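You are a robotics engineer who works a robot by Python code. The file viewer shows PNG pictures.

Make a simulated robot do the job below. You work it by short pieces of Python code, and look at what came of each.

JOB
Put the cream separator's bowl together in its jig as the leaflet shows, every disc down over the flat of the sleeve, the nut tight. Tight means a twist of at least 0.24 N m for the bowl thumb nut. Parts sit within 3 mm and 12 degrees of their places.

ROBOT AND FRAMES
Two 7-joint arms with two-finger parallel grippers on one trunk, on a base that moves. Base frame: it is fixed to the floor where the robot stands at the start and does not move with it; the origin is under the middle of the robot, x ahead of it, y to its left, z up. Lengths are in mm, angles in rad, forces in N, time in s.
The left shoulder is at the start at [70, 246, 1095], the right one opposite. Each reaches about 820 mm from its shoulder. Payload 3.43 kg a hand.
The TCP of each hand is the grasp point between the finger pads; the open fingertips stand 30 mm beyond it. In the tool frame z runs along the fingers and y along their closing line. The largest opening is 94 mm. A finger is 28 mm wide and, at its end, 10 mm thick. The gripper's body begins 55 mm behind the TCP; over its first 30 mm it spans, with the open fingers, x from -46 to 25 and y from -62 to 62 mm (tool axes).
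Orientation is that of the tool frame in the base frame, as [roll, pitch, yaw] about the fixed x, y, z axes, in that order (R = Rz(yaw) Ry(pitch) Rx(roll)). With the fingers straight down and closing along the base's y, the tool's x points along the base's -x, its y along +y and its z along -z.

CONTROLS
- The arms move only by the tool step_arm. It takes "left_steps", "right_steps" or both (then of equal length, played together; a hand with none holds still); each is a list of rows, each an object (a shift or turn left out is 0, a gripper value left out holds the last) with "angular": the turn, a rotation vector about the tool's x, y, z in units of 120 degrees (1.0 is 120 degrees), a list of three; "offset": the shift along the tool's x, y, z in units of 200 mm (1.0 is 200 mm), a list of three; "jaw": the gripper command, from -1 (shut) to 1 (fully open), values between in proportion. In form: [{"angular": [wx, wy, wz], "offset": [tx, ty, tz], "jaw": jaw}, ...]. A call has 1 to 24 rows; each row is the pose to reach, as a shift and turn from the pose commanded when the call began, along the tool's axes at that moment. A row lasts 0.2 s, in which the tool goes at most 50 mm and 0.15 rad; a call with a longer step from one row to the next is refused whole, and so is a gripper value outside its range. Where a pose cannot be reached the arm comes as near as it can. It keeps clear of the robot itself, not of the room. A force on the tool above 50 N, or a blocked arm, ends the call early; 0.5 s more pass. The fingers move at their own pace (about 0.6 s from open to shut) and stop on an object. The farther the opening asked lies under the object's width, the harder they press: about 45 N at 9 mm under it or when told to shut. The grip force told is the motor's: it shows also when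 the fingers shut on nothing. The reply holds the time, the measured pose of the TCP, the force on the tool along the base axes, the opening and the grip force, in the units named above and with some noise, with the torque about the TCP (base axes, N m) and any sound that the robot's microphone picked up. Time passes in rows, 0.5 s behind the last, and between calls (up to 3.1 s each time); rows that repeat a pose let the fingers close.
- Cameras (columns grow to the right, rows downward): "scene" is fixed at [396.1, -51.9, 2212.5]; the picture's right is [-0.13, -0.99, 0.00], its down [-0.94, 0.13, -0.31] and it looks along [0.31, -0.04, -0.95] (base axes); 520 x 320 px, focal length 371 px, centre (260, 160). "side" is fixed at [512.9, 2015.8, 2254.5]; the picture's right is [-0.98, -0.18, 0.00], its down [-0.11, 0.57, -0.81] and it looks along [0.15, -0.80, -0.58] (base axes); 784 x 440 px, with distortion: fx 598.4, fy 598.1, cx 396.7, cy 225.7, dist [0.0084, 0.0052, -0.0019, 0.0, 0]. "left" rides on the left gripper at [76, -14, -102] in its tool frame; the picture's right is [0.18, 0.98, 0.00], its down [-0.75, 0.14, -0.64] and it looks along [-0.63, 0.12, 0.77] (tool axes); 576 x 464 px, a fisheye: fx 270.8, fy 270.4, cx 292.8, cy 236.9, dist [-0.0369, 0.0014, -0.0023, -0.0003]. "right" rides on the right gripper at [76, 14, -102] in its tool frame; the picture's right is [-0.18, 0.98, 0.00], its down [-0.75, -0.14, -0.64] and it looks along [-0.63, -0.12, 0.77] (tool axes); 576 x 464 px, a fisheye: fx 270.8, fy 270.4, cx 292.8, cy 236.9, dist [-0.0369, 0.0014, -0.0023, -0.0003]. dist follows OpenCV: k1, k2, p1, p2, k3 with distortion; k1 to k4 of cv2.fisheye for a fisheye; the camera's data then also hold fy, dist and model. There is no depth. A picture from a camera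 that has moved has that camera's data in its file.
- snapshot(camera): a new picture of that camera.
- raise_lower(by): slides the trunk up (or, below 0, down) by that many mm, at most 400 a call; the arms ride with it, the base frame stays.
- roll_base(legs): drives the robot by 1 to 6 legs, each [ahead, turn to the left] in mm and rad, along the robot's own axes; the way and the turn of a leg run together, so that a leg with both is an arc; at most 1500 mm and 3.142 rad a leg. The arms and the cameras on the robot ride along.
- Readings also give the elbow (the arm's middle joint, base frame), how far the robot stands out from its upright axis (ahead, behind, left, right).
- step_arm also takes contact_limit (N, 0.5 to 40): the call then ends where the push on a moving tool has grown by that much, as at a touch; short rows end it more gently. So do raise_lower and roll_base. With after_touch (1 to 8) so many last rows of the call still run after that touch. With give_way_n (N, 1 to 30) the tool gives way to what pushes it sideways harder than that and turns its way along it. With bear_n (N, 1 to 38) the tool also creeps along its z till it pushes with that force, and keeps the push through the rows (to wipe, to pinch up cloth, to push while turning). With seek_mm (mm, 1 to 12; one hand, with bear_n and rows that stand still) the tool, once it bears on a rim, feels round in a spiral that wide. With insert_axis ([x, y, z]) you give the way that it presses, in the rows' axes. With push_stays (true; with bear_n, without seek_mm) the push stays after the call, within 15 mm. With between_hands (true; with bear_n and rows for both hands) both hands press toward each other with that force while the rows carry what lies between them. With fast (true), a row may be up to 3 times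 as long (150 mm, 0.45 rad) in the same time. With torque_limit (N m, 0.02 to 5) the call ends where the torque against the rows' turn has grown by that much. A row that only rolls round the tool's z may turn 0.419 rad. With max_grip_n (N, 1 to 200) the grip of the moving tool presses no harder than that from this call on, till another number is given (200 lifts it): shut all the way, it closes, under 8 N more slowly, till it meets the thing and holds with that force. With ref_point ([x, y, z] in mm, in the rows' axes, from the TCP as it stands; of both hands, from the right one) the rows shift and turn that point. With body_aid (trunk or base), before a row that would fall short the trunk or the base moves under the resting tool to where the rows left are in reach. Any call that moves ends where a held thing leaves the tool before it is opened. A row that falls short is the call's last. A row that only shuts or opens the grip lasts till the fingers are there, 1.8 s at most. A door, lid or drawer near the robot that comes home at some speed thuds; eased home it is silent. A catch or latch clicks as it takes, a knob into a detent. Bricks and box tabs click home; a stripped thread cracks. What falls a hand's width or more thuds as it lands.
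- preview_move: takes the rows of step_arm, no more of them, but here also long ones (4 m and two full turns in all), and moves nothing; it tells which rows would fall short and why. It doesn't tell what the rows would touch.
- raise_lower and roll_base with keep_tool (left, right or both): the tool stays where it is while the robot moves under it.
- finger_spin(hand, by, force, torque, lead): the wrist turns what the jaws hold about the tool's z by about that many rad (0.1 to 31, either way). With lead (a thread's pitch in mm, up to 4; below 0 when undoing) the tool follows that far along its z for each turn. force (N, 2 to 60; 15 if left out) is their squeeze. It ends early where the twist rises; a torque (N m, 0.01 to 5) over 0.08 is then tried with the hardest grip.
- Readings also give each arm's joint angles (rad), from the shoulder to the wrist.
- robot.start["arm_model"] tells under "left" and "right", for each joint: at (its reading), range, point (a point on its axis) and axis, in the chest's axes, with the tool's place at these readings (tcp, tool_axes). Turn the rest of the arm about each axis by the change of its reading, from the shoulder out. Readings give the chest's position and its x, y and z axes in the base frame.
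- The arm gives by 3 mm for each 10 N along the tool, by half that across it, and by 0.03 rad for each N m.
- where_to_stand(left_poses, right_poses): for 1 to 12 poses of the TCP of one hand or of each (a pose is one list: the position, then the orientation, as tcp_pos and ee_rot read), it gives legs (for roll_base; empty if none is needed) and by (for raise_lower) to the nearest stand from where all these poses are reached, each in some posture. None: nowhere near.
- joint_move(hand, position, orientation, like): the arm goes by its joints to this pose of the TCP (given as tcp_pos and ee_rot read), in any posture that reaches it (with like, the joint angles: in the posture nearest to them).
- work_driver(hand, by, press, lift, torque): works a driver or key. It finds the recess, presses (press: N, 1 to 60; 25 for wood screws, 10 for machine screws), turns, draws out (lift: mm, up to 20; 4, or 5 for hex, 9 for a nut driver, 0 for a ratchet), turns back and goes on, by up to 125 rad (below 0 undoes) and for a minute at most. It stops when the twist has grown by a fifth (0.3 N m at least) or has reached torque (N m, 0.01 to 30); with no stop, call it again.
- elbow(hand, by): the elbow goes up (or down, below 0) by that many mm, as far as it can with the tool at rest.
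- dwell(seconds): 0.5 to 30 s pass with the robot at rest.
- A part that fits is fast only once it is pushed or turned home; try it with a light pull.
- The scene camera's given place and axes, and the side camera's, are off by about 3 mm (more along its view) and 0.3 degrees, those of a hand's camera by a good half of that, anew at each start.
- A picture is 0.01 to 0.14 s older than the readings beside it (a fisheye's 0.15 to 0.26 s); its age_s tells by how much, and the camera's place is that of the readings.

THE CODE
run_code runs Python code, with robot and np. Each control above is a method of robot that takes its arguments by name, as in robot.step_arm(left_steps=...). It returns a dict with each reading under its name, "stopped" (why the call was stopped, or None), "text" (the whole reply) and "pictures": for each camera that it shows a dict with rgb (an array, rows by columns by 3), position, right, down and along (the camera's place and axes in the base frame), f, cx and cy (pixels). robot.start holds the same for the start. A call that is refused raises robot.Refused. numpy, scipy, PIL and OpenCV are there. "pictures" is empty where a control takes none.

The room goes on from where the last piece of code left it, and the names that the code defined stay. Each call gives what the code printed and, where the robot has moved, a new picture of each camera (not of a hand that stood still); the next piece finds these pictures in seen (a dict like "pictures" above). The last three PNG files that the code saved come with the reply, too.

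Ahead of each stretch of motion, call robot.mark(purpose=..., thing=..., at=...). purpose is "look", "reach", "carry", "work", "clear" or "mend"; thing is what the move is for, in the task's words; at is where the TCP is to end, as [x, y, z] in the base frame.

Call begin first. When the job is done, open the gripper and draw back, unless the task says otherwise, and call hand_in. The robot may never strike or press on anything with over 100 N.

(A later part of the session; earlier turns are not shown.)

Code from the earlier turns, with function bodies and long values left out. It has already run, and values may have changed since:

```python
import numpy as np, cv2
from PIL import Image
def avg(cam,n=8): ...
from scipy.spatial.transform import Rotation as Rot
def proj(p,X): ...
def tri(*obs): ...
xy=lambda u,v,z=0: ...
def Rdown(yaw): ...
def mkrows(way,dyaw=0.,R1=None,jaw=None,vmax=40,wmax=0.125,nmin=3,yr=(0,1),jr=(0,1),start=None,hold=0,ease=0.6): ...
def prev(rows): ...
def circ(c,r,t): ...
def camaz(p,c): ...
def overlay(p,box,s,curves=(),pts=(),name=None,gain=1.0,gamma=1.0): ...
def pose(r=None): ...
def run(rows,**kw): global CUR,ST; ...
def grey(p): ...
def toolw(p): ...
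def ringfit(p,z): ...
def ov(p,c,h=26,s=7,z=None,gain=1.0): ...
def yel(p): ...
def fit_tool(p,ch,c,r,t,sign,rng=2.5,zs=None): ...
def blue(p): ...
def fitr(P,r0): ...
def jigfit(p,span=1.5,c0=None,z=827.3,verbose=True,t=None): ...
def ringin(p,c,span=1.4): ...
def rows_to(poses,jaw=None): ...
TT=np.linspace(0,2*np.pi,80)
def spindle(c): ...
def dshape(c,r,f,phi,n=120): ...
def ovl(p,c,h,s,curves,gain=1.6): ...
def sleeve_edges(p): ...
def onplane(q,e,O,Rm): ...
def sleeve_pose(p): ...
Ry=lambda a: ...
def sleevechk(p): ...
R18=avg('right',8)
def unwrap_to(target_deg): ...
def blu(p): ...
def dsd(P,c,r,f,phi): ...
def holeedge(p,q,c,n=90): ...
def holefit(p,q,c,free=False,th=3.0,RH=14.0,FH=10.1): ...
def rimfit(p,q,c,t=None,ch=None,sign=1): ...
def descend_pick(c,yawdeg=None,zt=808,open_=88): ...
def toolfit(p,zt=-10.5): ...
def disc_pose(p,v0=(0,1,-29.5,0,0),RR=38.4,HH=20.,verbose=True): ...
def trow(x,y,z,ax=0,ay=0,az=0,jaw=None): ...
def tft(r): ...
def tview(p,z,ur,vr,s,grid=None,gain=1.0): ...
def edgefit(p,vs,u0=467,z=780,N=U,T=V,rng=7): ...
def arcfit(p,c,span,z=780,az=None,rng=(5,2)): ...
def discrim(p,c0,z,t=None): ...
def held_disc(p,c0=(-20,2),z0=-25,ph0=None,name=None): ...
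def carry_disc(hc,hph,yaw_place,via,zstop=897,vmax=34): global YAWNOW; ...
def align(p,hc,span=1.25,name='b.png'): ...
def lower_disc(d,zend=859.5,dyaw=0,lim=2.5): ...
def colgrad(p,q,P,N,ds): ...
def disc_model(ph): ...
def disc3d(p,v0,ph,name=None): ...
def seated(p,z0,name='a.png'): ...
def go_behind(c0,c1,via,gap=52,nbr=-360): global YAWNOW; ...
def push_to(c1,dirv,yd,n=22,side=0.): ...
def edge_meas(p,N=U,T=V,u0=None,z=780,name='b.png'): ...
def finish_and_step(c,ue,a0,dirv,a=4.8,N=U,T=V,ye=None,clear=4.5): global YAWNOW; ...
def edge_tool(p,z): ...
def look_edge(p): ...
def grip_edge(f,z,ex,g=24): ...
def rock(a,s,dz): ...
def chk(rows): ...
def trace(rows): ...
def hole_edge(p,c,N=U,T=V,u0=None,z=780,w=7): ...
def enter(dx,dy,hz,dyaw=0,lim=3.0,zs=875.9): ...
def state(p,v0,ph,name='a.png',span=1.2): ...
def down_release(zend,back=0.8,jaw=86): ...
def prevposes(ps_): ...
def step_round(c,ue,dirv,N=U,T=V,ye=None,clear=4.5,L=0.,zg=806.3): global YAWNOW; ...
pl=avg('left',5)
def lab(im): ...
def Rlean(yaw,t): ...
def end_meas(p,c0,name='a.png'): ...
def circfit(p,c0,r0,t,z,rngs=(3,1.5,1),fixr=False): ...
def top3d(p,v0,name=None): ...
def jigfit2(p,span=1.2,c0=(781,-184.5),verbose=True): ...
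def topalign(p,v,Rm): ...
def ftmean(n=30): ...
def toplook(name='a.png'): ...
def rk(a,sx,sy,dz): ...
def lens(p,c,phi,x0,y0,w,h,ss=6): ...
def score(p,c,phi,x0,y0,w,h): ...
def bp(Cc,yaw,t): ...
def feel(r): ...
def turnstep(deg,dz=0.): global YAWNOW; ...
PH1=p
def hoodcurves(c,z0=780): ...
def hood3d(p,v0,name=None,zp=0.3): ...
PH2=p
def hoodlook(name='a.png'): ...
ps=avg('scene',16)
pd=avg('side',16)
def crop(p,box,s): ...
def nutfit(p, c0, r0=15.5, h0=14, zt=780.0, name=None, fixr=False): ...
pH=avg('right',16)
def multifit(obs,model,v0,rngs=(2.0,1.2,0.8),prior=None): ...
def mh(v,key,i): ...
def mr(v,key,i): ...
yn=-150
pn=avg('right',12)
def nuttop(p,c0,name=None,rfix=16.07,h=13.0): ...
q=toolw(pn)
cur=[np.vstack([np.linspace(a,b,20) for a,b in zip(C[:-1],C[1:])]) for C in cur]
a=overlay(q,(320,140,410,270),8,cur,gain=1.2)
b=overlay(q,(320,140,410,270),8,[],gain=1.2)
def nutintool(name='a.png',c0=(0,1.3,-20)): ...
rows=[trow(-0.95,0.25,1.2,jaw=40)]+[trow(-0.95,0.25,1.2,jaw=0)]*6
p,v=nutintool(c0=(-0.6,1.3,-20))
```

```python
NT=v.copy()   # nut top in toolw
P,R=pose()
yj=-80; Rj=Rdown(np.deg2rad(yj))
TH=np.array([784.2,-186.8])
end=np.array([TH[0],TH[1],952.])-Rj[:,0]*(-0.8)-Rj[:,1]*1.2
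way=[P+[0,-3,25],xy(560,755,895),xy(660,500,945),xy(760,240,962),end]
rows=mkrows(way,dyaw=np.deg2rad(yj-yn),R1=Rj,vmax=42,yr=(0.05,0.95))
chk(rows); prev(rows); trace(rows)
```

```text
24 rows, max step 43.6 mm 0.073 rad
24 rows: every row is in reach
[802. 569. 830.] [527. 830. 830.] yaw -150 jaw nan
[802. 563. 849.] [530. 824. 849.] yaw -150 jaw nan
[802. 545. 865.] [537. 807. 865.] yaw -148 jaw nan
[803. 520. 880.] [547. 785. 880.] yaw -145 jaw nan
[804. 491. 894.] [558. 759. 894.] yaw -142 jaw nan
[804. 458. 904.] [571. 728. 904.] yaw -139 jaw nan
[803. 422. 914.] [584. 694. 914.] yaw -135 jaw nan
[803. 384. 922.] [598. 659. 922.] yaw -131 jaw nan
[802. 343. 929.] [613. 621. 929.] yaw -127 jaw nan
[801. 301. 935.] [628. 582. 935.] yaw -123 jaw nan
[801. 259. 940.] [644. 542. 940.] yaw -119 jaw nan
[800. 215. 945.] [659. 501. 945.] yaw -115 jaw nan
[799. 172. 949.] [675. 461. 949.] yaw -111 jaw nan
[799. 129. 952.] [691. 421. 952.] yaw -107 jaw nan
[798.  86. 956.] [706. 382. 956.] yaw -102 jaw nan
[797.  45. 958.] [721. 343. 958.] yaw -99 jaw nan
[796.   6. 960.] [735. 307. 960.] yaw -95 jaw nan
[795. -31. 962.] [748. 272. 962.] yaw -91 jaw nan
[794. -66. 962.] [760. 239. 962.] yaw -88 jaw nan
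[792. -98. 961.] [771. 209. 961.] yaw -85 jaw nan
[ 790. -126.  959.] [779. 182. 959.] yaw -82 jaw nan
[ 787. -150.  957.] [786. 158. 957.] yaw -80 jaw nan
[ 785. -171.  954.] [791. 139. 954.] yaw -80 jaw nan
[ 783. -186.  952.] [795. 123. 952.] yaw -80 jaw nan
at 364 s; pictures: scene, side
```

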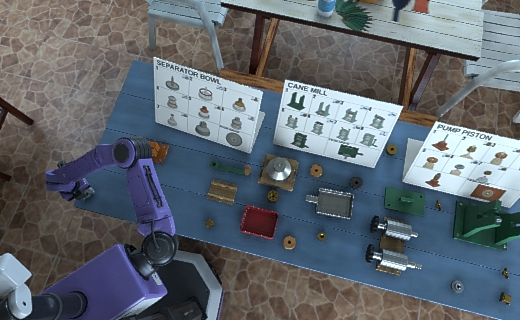

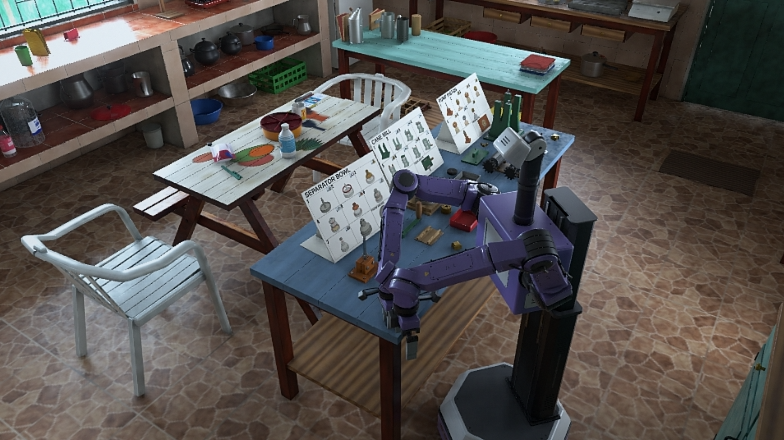

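```python
robot.mark(purpose='carry',thing='bowl thumb nut',at=[784,-186.5,937])
r=run(rows); YAWNOW=yj
def nuthood(name='a.png',zh=None):
    p=avg('right',14); q=toolw(p); P,R=pose(); Rw=R@np.diag([-1,1,-1.])
    m=lambda v,key,i:(np.array(v[:3]),16.0)
    t=np.r_[np.linspace(-1.0,1.0,40),np.pi+np.linspace(-1.25,1.25,50)]
    vn,res=multifit([(q,'top',t)],m,NT,rngs=(1.5,0.8),prior=lambda v:[2*(v[2]+19.3)])
    h0=Rw.T@(np.array([784.2,-186.8,893.5])-P)
    def mm(v,key,i):
        c=np.array(v[:3])
        return {'top':(c,23.4),'sh':(c-[0,0,49.2]+[v[3],v[4],0],45.88)}[key]
    vh,res2=multifit([(q,'top',np.pi+np.linspace(-1.0,1.0,50)),(q,'sh',np.pi+np.linspace(-1.35,1.35,70))],mm,np.r_[h0,0,0],rngs=(3,1.5,0.8),prior=lambda v:[0.7*(v[2]-h0[2]),8*v[3],8*v[4]])
    F=np.array([-1,1,-1.]); print('nut',vn*F,'%.2f'%res,' hood',vh[:3]*F,vh[3:],'%.2f'%res2,' expected',h0*F,' hood-nut (tool)',(vh[:3]-vn)*F)
    overlay(q,(205,70,385,250),6,[circ(vn,16,TT),circ(vn-[0,0,13],16.2,TT),circ(*mm(vh,'top',0),TT),circ(*mm(vh,'sh',0),TT),circ(vh[:3]+[0,0,11],5,TT)],gain=1.3,name=name)
    return p,vn,vh
p,vn,vh=nuthood()
```

```text
t 369.7 stopped None | pos [783.7, -187.4, 950.3] rot [-3.14, -0.005, 1.746] yaw -80.0 F [-0.3, -0.2, -0.3] T [0.03, 0.0, 0.01] w 30.9 g 22.1 
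   q [1.71, 2.304, 1.674, 1.564, 0.688, 2.225, -2.831] elbow [476.5, -63.3, 1075.4] chest [354.2, 409.2, 1094.9]
   >> right joints allow a turn about the tool's z of: [6.283, -0.349]
   cam-pose [ 782.827 -186.712  949.542] yaw -80.0 tilt [-2.839  7.227]
nut [-0.691  1.338 19.283] 0.16  hood [-0.656  0.832 57.92 ] [0.025 0.006] 0.14  expected [-0.752  1.423 56.036]  hood-nut (tool) [ 0.034 -0.506 38.638]
at 370 s; pictures: scene, right, side, a.png
```

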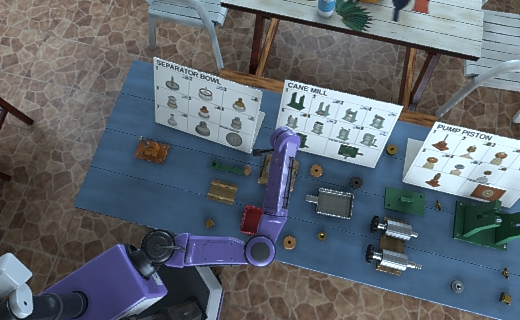

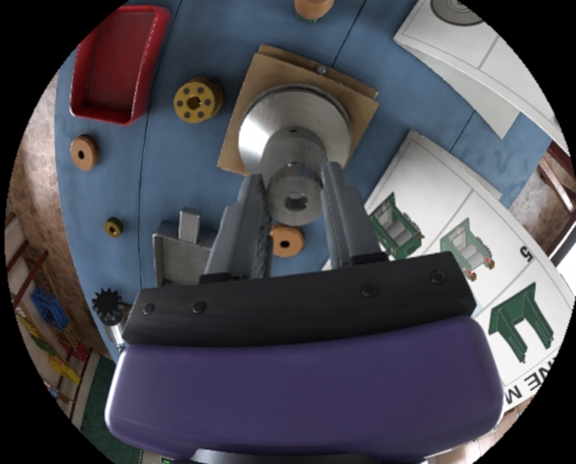

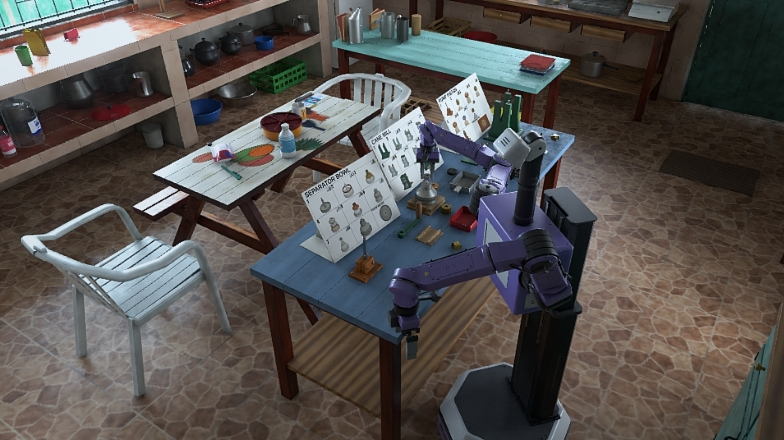

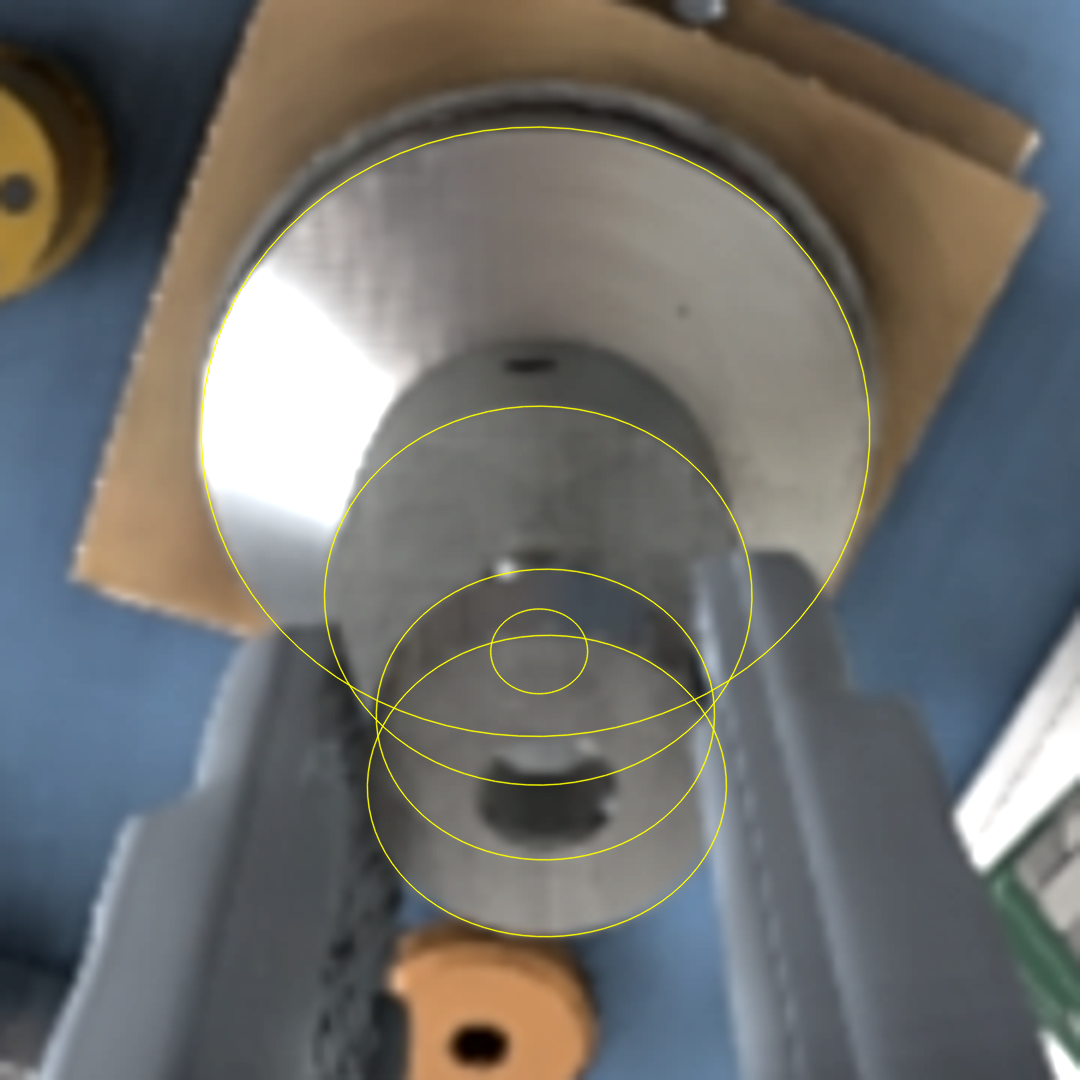

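```python
TL=tri((ps,np.array([153.5,57.2])),(pd,np.array([301.4,193.1])));BL=tri((ps,np.array([155.6,122.2])),(pd,np.array([334.7,262.9])));BR=tri((ps,np.array([250.6,153.7])),(pd,np.array([400.4,214.6])))
print(TL,BL,BR); TL,BL,BR=TL[0],BL[0],BR[0]
ex=(BR-BL); ey=(BL-TL); W_=np.linalg.norm(ex); H_=np.linalg.norm(ey); print(W_,H_)
def leaf(p,a0,a1,b0,b1,s):
    A,B=np.meshgrid(np.linspace(a0,a1,int((a1-a0)*W_*s)),np.linspace(b0,b1,int((b1-b0)*H_*s)))
    X=TL+A[...,None]*ex+B[...,None]*ey; w=proj(p,X.reshape(-1,3)).reshape(*A.shape,2).astype(np.float32)-0.5
    return cv2.remap(p['rgb'],w[...,0],w[...,1],cv2.INTER_CUBIC)
cands=[]
for k,v_ in list(globals().items()):
    if isinstance(v_,dict) and 'rgb' in v_ and 'position' in v_ and v_['rgb'].shape[0]==464 and v_['position'][2]>700:
        for nm,(a,b) in (('p8',(0.5,0.85)),('p6',(0.83,0.56))):
            X=TL+a*ex+b*ey; e=proj(v_,np.array([X,X+ex/W_,X+ey/H_]))
            if 10<e[0,0]<566 and 10<e[0,1]<454 and np.hypot(e[0,0]-293,e[0,1]-237)<285 and not(110<e[0,0]<500 and e[0,1]>260):
                cands.append((nm,k,np.round(np.sqrt(abs(np.cross(e[1]-e[0],e[2]-e[0]))),2),np.round(e[0])))
for c in sorted(cands,key=lambda c:-c[2])[:20]: print(c)
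```

```text
(array([1209.824,  226.367, 1051.966]), [array([0. , 0.2]), array([-0.1, -0.1])]) (array([1078.31 ,  295.043,  790.563]), [array([-0., -0.]), array([0., 0.])]) (array([888.315, -80.288, 787.13 ]), [array([-0. , -0.1]), array([0.1, 0. ])])
420.69359971119786 300.57269828224656
('p6', 'R31', np.float64(1.02), array([364.,  20.]))
('p6', 'R30', np.float64(1.01), array([363.,  20.]))
('p6', 'R39', np.float64(1.01), array([368.,  17.]))
('p6', 'R40', np.float64(1.01), array([367.,  23.]))
('p6', 'R18', np.float64(0.57), array([ 33., 183.]))
('p8', 'PH1', np.float64(0.43), array([533., 183.]))
('p8', 'pl', np.float64(0.41), array([ 71., 228.]))
('p8', 'PH2', np.float64(0.36), array([560., 256.]))
('p6', 'pl', np.float64(0.35), array([ 17., 238.]))
('p8', 'R18', np.float64(0.3), array([ 53., 218.]))
('p8', 'R19', np.float64(0.28), array([ 27., 250.]))
at 370 s; pictures: none, as the robot has not moved
```

```python
ims=[leaf(p_,0.3,1.0,0.38,1.0,2.2) for p_ in (PH1,R18,pl,PH2,ps,pd)]
Image.fromarray(np.vstack([np.hstack(ims[:2]),np.hstack(ims[2:4]),np.hstack(ims[4:])])).save('a.png')
```

```text
at 370 s; pictures: a.png
```

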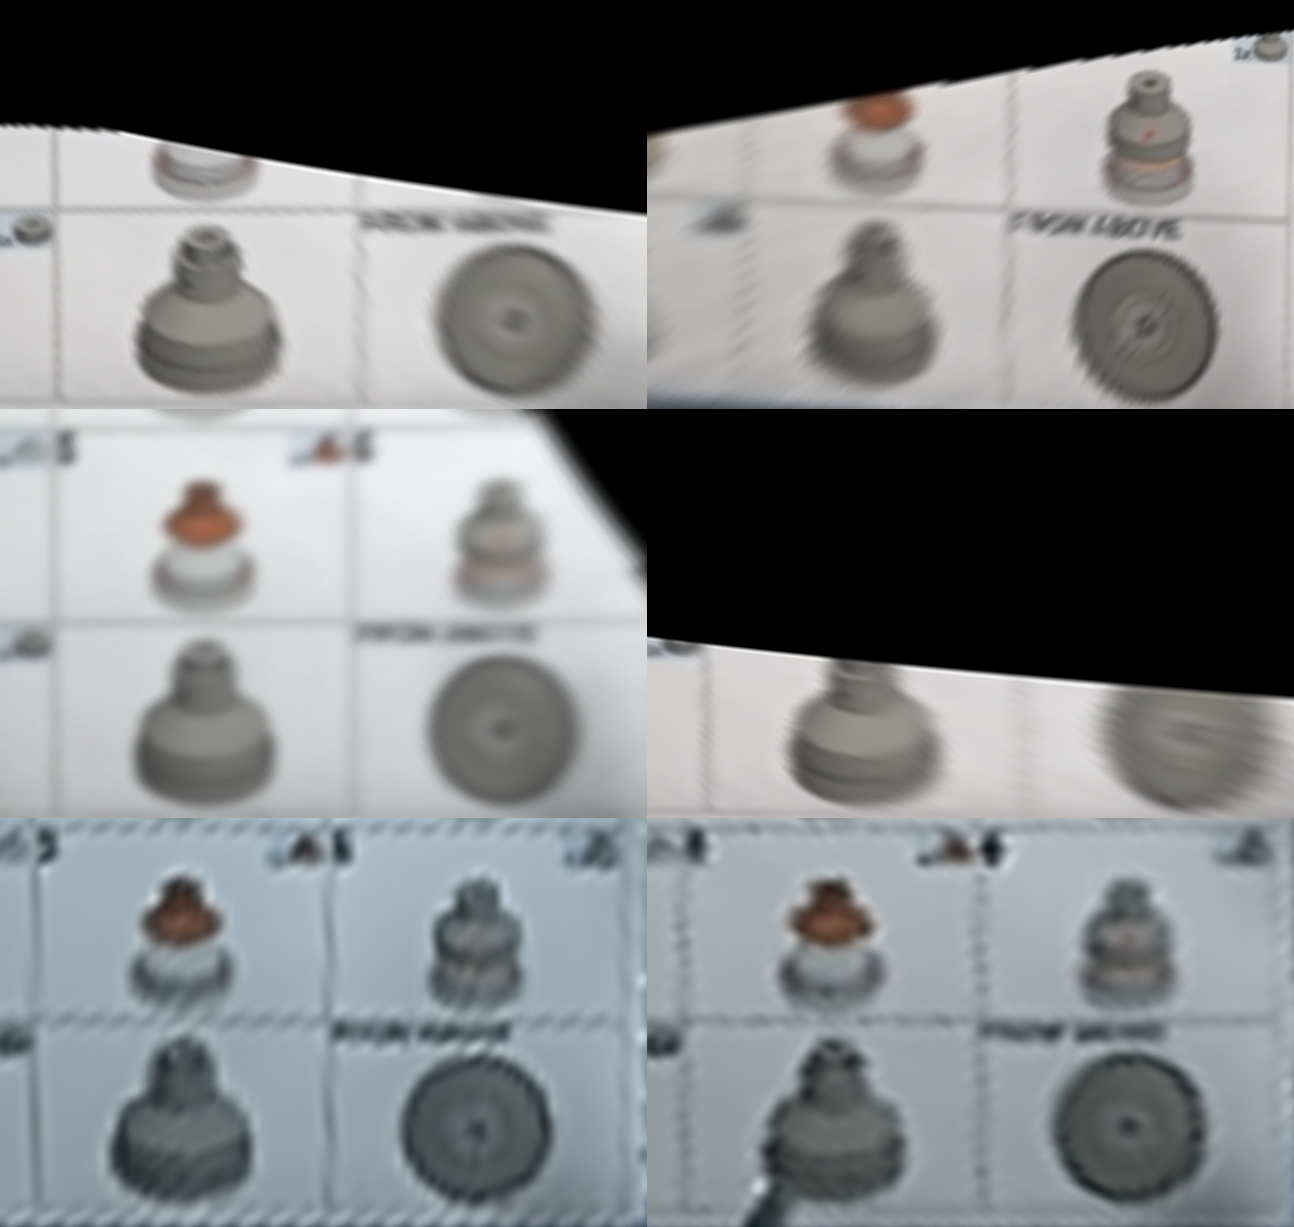

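```python
P,R=pose(); Rj=Rdown(np.deg2rad(-80))
sh=R[:,0]*0.3+R[:,1]*(-0.5)
pts=[]
for z,g in ((3,0.5),(6.5,1),(9.5,1),(11.5,1),(13,1),(14.3,1),(15.6,1),(16.9,1),(18.2,1),(19.5,1),(20.8,1),(22,1)):
    Rg=Rot.from_rotvec(Rot.from_matrix(Rj@R.T).as_rotvec()*0.7*g).as_matrix()@R
    pts.append((P+sh*g+[0,0,-z]+(R[:,2]-Rg[:,2])*32*[1,1,0],Rg))
r=run(rows_to(pts),contact_limit=3)
print(tft(r)); p,vn,vh=nuthood()
```

```text
t 371.6 stopped stopped in row 7 (right hand): the force on the tool changed by as much as was asked; the commanded pose now lies on the row's line, as far along as the tool got | pos [781.3, -185.9, 938.8] rot [-3.138, 0.005, 1.745] yaw -80.0 F [-0.7, -0.8, 0.3] T [0.0, 0.01, 0.02] w 30.9 g 21.6 
   q [1.735, 2.314, 1.637, 1.583, 0.682, 2.196, -2.805] elbow [477.4, -64.5, 1068.3] chest [354.1, 409.6, 1094.9]
   >> right joints allow a turn about the tool's z of: [6.283, -0.349]
   >> stopped in row 7 (right hand): the force on the tool changed by as much as was asked; the commanded pose now lies on the row's line, as far along as the tool got
   cam-pose [ 781.623 -186.183  937.977] yaw -80.0 tilt [-3.984 -2.239]
(array([-0.667, -0.829, -0.295]), array([ 0.01 ,  0.002, -0.02 ]))
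nut [-0.697  1.426 19.288] 0.15  hood [ 1.476  2.565 43.738] [-0.019  0.175] 0.15  expected [-0.986  2.623 44.468]  hood-nut (tool) [ 2.173  1.139 24.45 ]
at 372 s; pictures: scene, right, side, a.png
```

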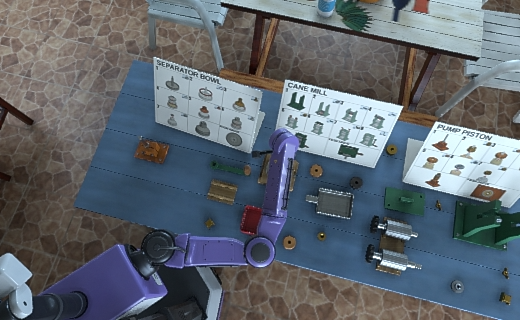

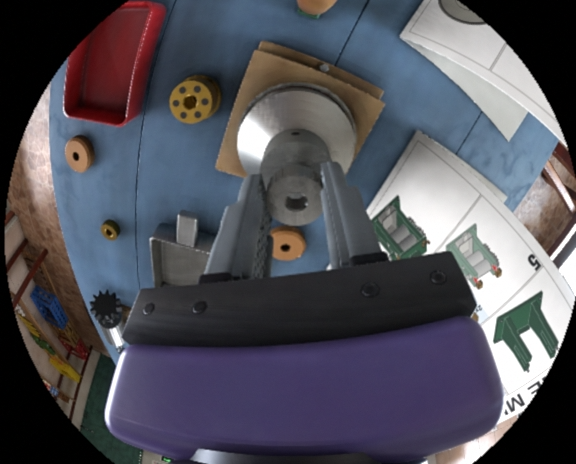

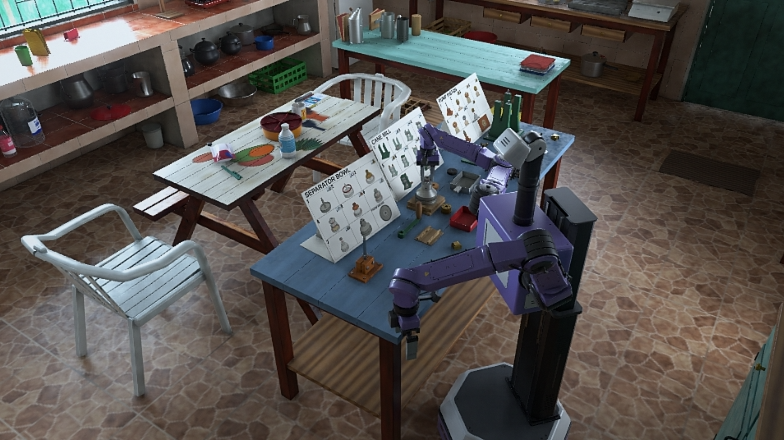

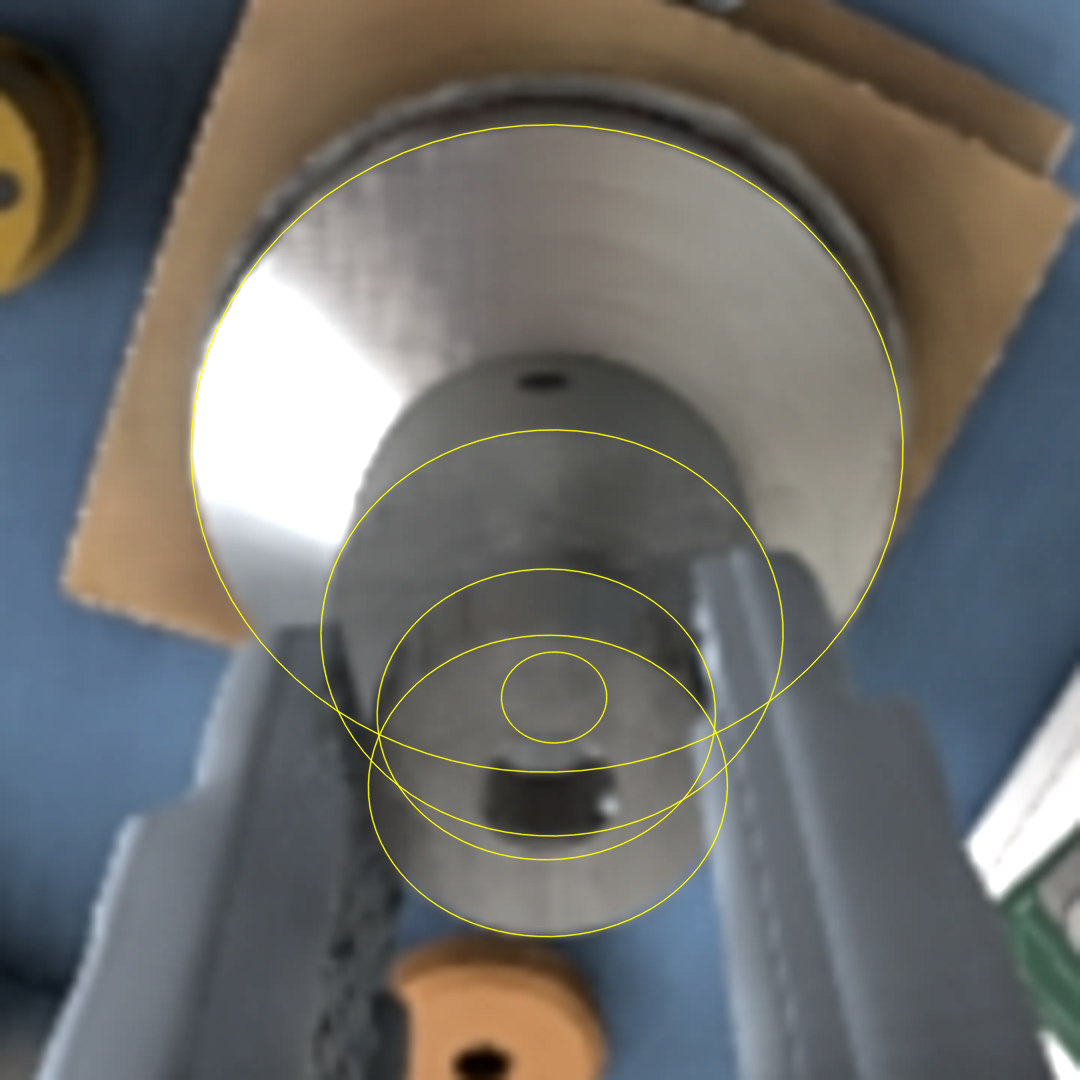

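```python
pT1=p
# calibrate hood model on the released hood (pH) and on the table (PH2)
def mh2(v,key,i):
    c=np.array(v[:3]) if i<3 else np.array(v[6:9])
    return {'top':(c,23.4),'nb':(c-[0,0,v[3]],23.4),'sh':(c-[0,0,v[4]],v[5])}[key]
az=camaz(pH,np.array([783,-187,894])); az2=camaz(PH2,np.array([1054,409.7,849]))
obs=[(pH,'top',np.linspace(0,2*np.pi,90,endpoint=False)),(pH,'nb',az+np.linspace(-1.0,1.0,50)),(pH,'sh',az+np.linspace(-1.7,1.7,90)),
     (PH2,'top',np.r_[az2+np.linspace(-1.2,1.2,30),az2+np.pi+np.linspace(-0.9,0.9,30)]),(PH2,'nb',az2+np.linspace(-0.9,0.9,40)),(PH2,'sh',az2+np.linspace(-1.3,1.3,50))]
v,res=multifit(obs,mh2,[783.1,-187.1,894.7,26,49.2,45.88,1054,409.7,848.9],rngs=(2,1.2,0.8)); print(v,res); HM=v[3:6].copy()
ia=overlay(pH,(215,70,385,220),4,[circ(*mh2(v,k,0),TT) for k in ('top','nb','sh')],gain=1.3)
q=toolw(pT1)
def mm(v,key,i):
    c=np.array(v[:3]); return {'top':(c,23.4),'nb':(c-[0,0,HM[0]],23.4),'sh':(c-[0,0,HM[1]],HM[2])}[key]
for z0 in (42,44,46):
  for keys in (('sh',),('nb',),('nb','sh')):
    T={'top':np.pi+np.linspace(-1.0,1.0,50),'nb':np.pi+np.linspace(-1.1,1.1,50),'sh':np.pi+np.linspace(-1.5,1.5,80)}
    vh,res2=multifit([(q,k,T[k]) for k in keys],mm,[0,2.5,-z0],rngs=(3,1.5,0.8),prior=lambda v:[30*(v[2]+z0)]); print(z0,keys,vh*[-1,1,-1],'%.3f'%res2)
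vh,res2=multifit([(q,k,T[k]) for k in ('nb','sh')],mm,[0,2.5,-44],rngs=(3,1.5,0.8)); print('free',vh*[-1,1,-1],res2)
ib=overlay(q,(215,70,385,220),4,[circ(*mm(vh,k,0),TT) for k in ('top','nb','sh')],gain=1.3)
Image.fromarray(np.hstack([ia,ib])).save('a.png')
im=crop(pT1,(245,120,345,235),10).astype(float); Image.fromarray(np.clip((im-60)*3.2,0,255).astype(np.uint8)).save('b.png')
```

```text
[ 783.093 -187.161  894.642   25.664   48.997   46.067 1053.831  409.817  848.721] 0.13413349711175437
42 ('sh',) [ 1.496  3.069 42.001] 0.180
42 ('nb',) [ 1.914  2.952 42.   ] 0.272
42 ('nb', 'sh') [ 1.673  3.125 42.002] 0.317
44 ('sh',) [ 1.289  2.822 44.001] 0.244
44 ('nb',) [ 1.359  2.871 44.   ] 0.199
44 ('nb', 'sh') [ 1.317  2.839 44.001] 0.234
46 ('sh',) [ 1.153  2.648 46.   ] 0.159
46 ('nb',) [ 0.81   2.756 46.   ] 0.167
46 ('nb', 'sh') [ 0.967  2.656 45.999] 0.140
free [ 1.116  2.735 45.147] 0.14345507850622555
at 372 s; pictures: a.png, b.png
```

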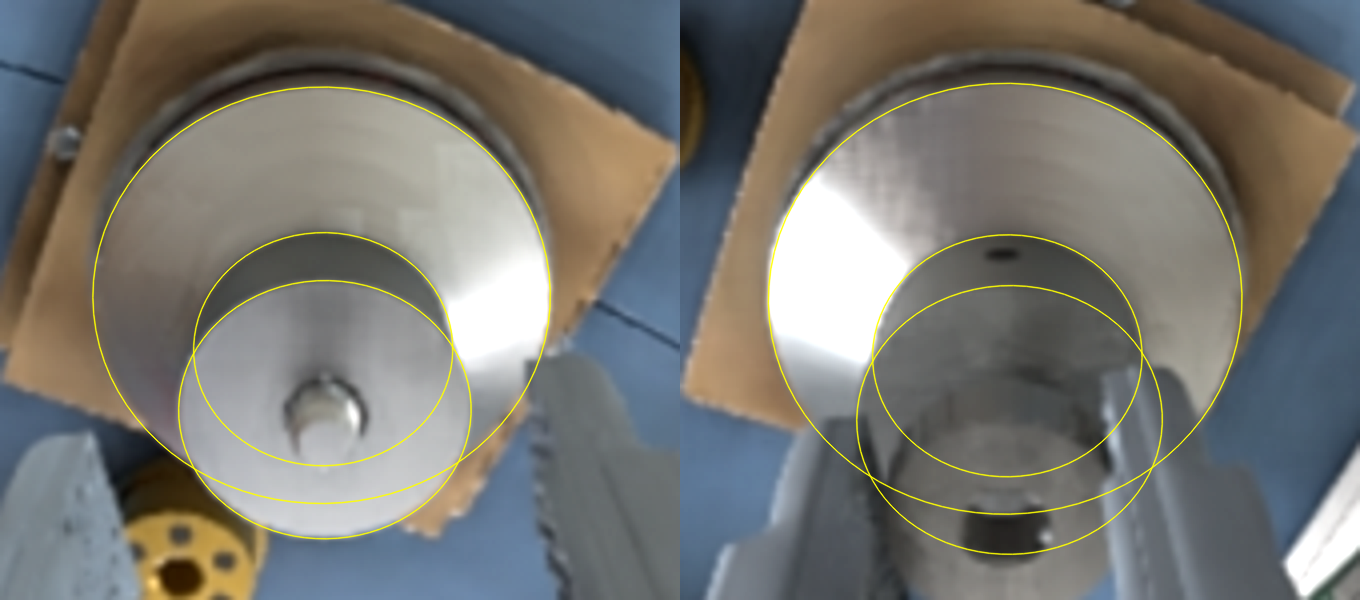

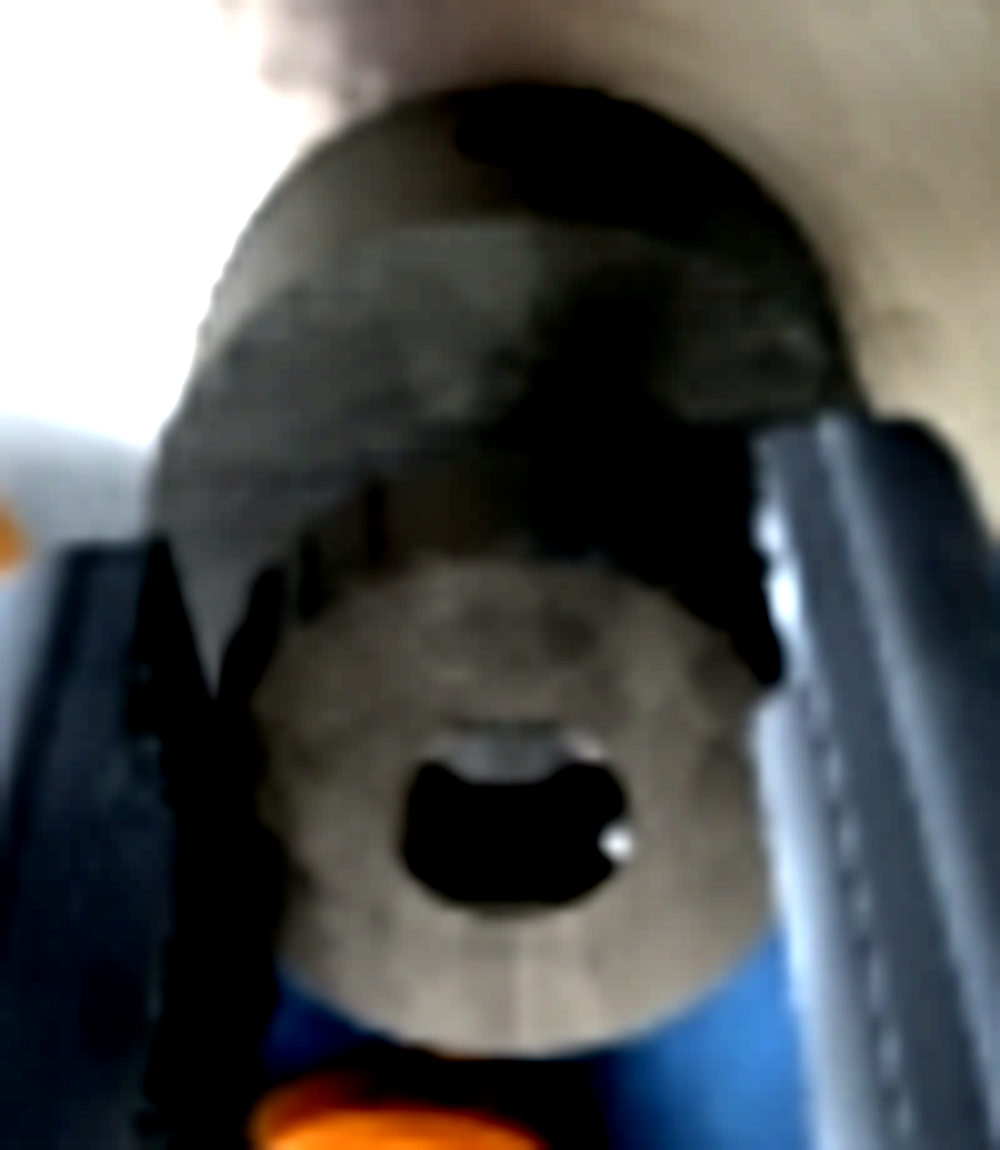

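```python
def nuthood(name='a.png',z0=44.,zw=0.5,nz=19.3,nw=2):
    p=avg('right',14); q=toolw(p)
    m=lambda v,key,i:(np.array(v[:3]),16.0)
    t=np.r_[np.linspace(-1.0,1.0,40),np.pi+np.linspace(-1.25,1.25,50)]
    vn,res=multifit([(q,'top',t)],m,[NT[0],NT[1],-nz],rngs=(2.5,1.5,0.8),prior=lambda v:[nw*(v[2]+nz)])
    T={'nb':np.pi+np.linspace(-1.1,1.1,50),'sh':np.pi+np.linspace(-1.5,1.5,80)}
    vh,res2=multifit([(q,k,T[k]) for k in T],mm,[0,1.4,-z0],rngs=(3,1.5,0.8,0.8),prior=lambda v:[zw*(v[2]+z0)])
    F=np.array([-1,1,-1.]); print('nut',vn*F,'%.2f'%res,' hood',vh*F,'%.2f'%res2,' hood-nut (tool)',(vh-vn)*F)
    overlay(q,(205,70,385,250),6,[circ(vn,16,TT),circ(vn-[0,0,13],16.2,TT)]+[circ(*mm(vh,k,0),TT) for k in ('top','nb','sh')],gain=1.5,name=name)
    return p,vn,vh
rows=[trow(1.0,0.75,-0.6),trow(1.8,1.35,-0.6),trow(1.8,1.35,0)]+[trow(1.8,1.35,z) for z in (1,2,3,4,5,6)]
r=run(rows,contact_limit=4)
print(tft(r)); pT2,vn,vh=nuthood(z0=43)
```

```text
t 373.9 stopped stopped in row 9 (right hand): the force on the tool changed by as much as was asked; the commanded pose now lies on the row's line, as far along as the tool got | pos [784.1, -183.4, 935.5] rot [-3.139, 0.003, 1.745] yaw -80.0 F [-0.5, 3.0, -1.4] T [0.1, 0.02, 0.0] w 30.9 g 21.4 
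   q [1.74, 2.313, 1.628, 1.587, 0.684, 2.192, -2.798] elbow [475.1, -62.1, 1068.7] chest [353.4, 410.7, 1095.4]
   >> right joints allow a turn about the tool's z of: [6.283, -0.349]
   >> stopped in row 9 (right hand): the force on the tool changed by as much as was asked; the commanded pose now lies on the row's line, as far along as the tool got
   cam-pose [ 783.957 -183.674  935.044] yaw -80.0 tilt [-6.333  0.781]
(array([3.039, 0.038, 1.405]), array([ 0.002,  0.102, -0.001]))
nut [-0.656  1.385 19.311] 0.16  hood [-1.226  0.775 42.786] 0.14  hood-nut (tool) [-0.57  -0.609 23.474]
at 374 s; pictures: scene, side, a.png
```

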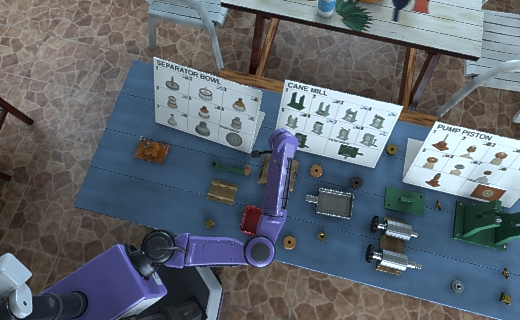

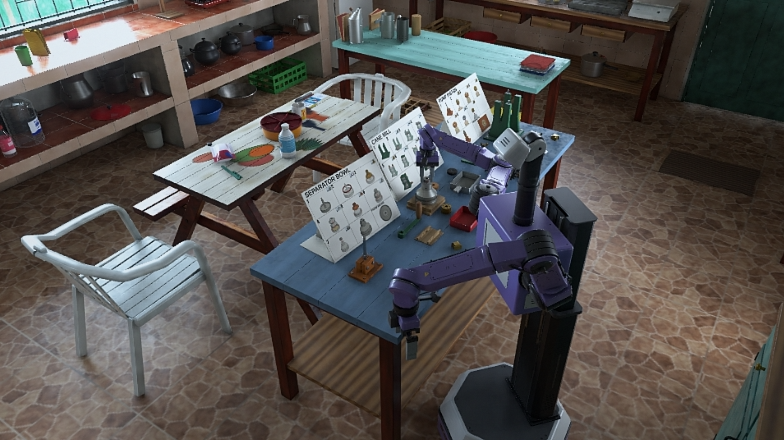

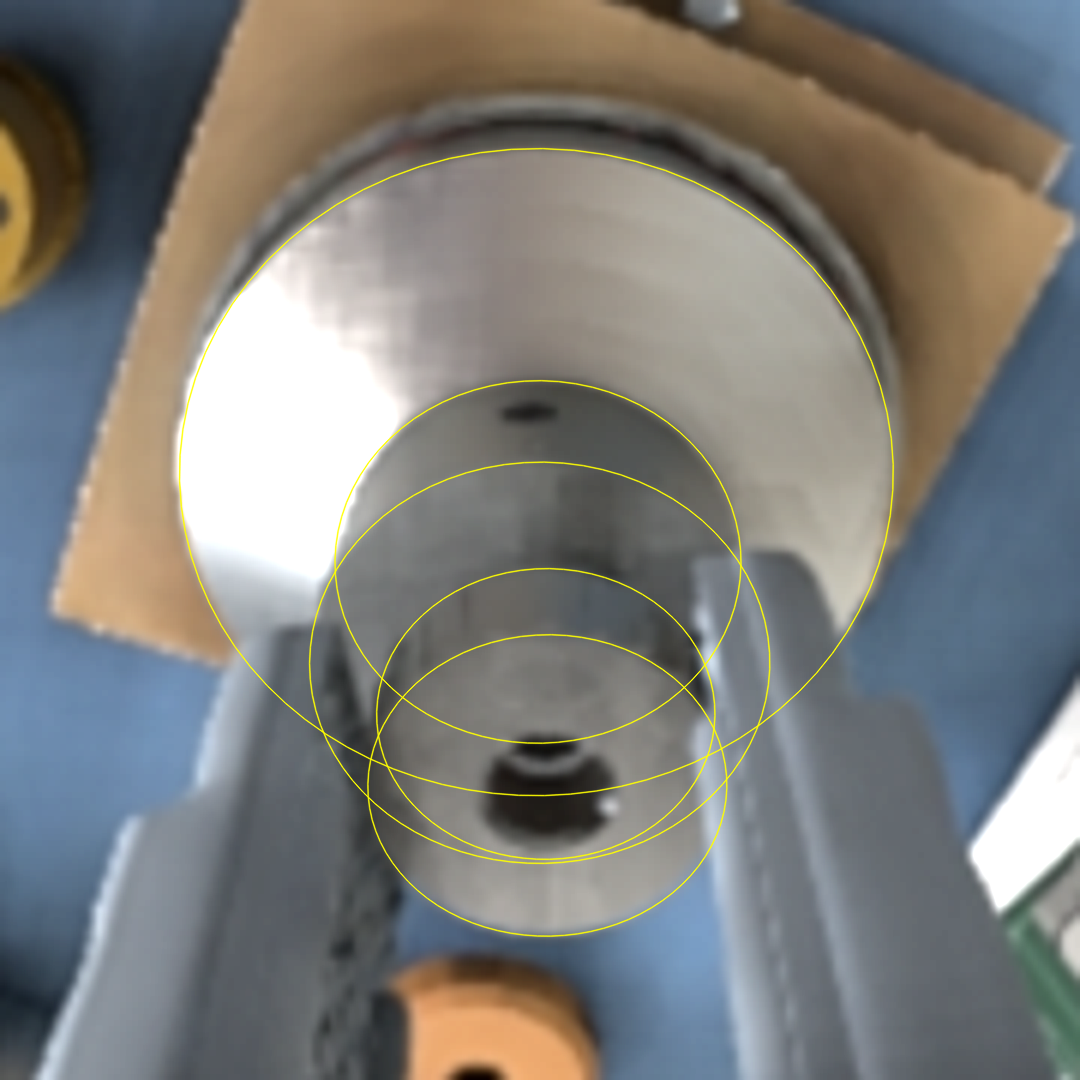

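```python
P,R=pose()
robot.mark(purpose='work',thing='bowl thumb nut',at=[float(P[0]),float(P[1]),934])
ang=np.r_[0.15,0.45,np.arange(0.85,5.7,0.4),5.9,6.0]
rows=[trow(0,0,0,az=float(a)) for a in ang]
print(len(rows),np.diff(np.r_[0,ang]).max())
try:
    r=run(rows,bear_n=4,torque_limit=0.15,ref_point=[-1.2,0,30])
    print(r['text']); print(tft(r)); pT3,vn,vh=nuthood(z0=41.5)
except robot.Refused as e:
    print('refused',e)
```

```text
17 0.40000000000000036
t 377.9 stopped None | pos [782.5, -182.8, 930.9] rot [-3.139, 0.001, 2.024] yaw -64.0 F [-1.7, -0.2, 2.7] T [-0.02, 0.05, 0.03] w 30.8 g 21.1 
   q [2.311, 2.318, 1.529, 1.59, -0.281, 2.882, 2.55] elbow [514.0, -44.7, 976.2] chest [353.0, 411.2, 1095.4]
   >> right joints allow a turn about the tool's z of: [0.349, -6.283]
   cam-pose [ 781.224 -183.425  931.46 ] yaw -64.0 tilt [-3.338 -1.733]
time_s: 377.9
left_tcp_pos: [693.2, 879.5, 1055.9]
left_ee_rot: [3.14, 0.0, -2.682]
left_force: [0.0, 0.4, -0.1]
left_ft_torque: [-0.03, 0.0, 0.02]
left_width: 94.3
left_grasp_force: 0.1
left_joint angles: [2.759, 0.351, 0.23, 1.649, -0.03, -1.426, 0.668]
left_elbow: [383.3, 802.5, 1338.7]
right_tcp_pos: [782.5, -182.8, 930.9]
right_ee_rot: [-3.139, 0.001, 2.024]
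right_force: [-1.7, -0.2, 2.7]
right_ft_torque: [-0.02, 0.05, 0.03]
right_width: 30.8
right_grasp_force: 21.1
right_joint angles: [2.311, 2.318, 1.529, 1.59, -0.281, 2.882, 2.55]
right_elbow: [514.0, -44.7, 976.2]
right joints allow a turn about the tool's z of: [0.349, -6.283]
trunk travel left (down, up): [-675.0, 165.0]
robot x, y, heading: [354.0, 414.3, 0.46]
stands out: [572.0, 272.0, 408.0, 781.0]
chest position: [353.0, 411.2, 1095.4]
chest axes: [[0.8958, 0.4445, 0.0003], [-0.4445, 0.8958, -0.0005], [-0.0005, 0.0003, 1.0]]
(array([ 0.566, -1.625, -2.694]), array([ 0.054,  0.004, -0.03 ]))
nut [-0.837  1.358 19.954] 0.17  hood [-1.653  0.716 39.136] 0.15  hood-nut (tool) [-0.815 -0.643 19.182]
at 378 s; pictures: scene, right, side, a.png
```

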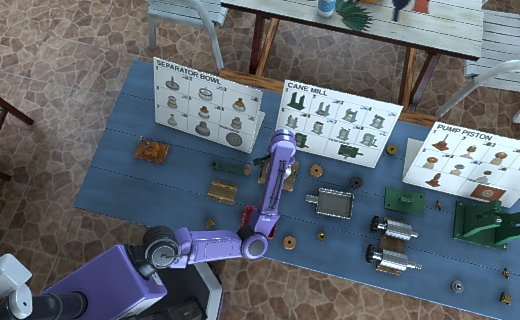

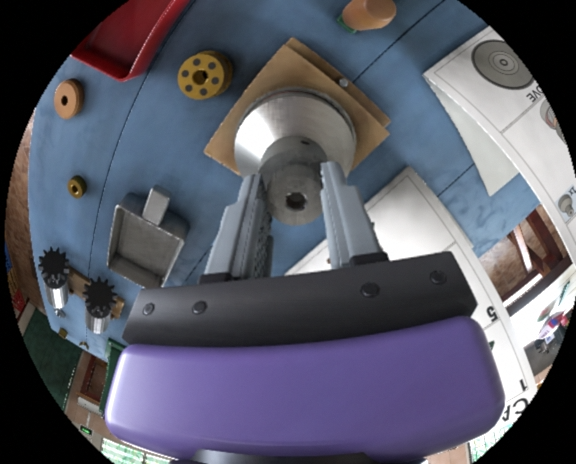

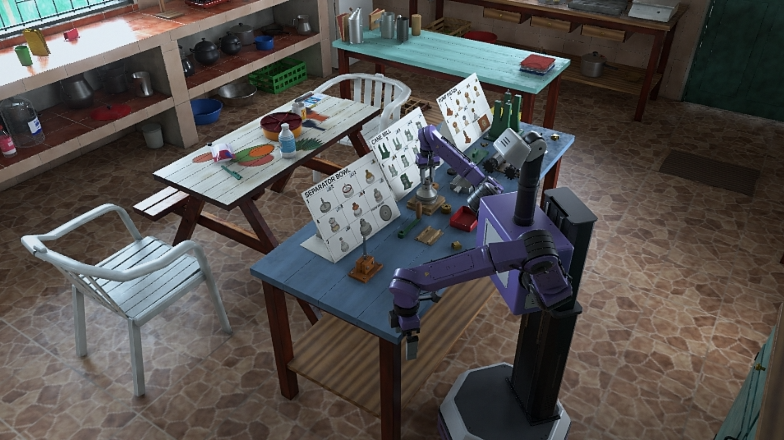

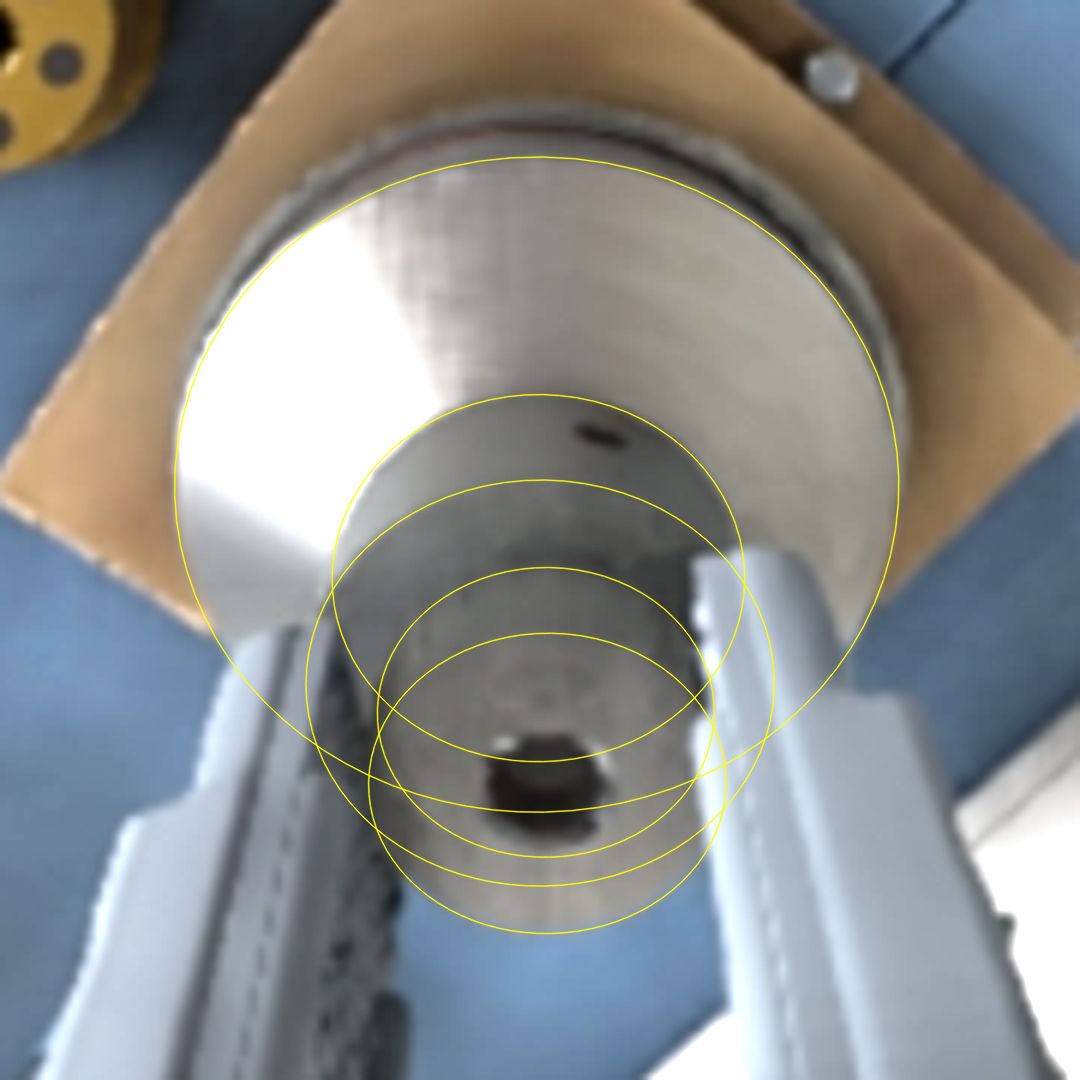

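```python
ang=np.r_[0.15,0.45,np.arange(0.85,5.7,0.4),5.85,5.9]
rows=[trow(0,0,0,jaw=41),trow(-0.7,-0.15,-0.8,jaw=41),trow(-1.4,-0.3,-1.5,jaw=41)]+[trow(-1.4,-0.3,-1.5,az=-float(a),jaw=41) for a in ang]
r=run(rows); print(tft(r)); YAWNOW=-86
pT4,vn,vh=nuthood(z0=40,nz=20.5,nw=0.3)
```

```text
t 382.6 stopped None | pos [784.7, -183.4, 931.5] rot [3.141, 0.006, 1.644] yaw -85.8 F [-0.3, -0.7, 0.2] T [0.03, -0.01, 0.02] w 41.2 g 0.0 
   q [1.354, 2.339, 1.676, 1.592, 1.136, 1.829, -2.503] elbow [471.2, -60.3, 1134.0] chest [352.5, 411.2, 1093.8]
   >> right joints allow a turn about the tool's z of: [6.283, -0.524]
   cam-pose [ 783.63  -184.531  932.26 ] yaw -85.8 tilt [ 0.784 -6.004]
(array([-0.677, -0.351, -0.196]), array([-0.012,  0.029, -0.02 ]))
nut [ 1.32   0.313 19.433] 0.18  hood [ 0.224 -0.569 39.147] 0.13  hood-nut (tool) [-1.097 -0.883 19.714]
at 383 s; pictures: scene, right, side, a.png
```

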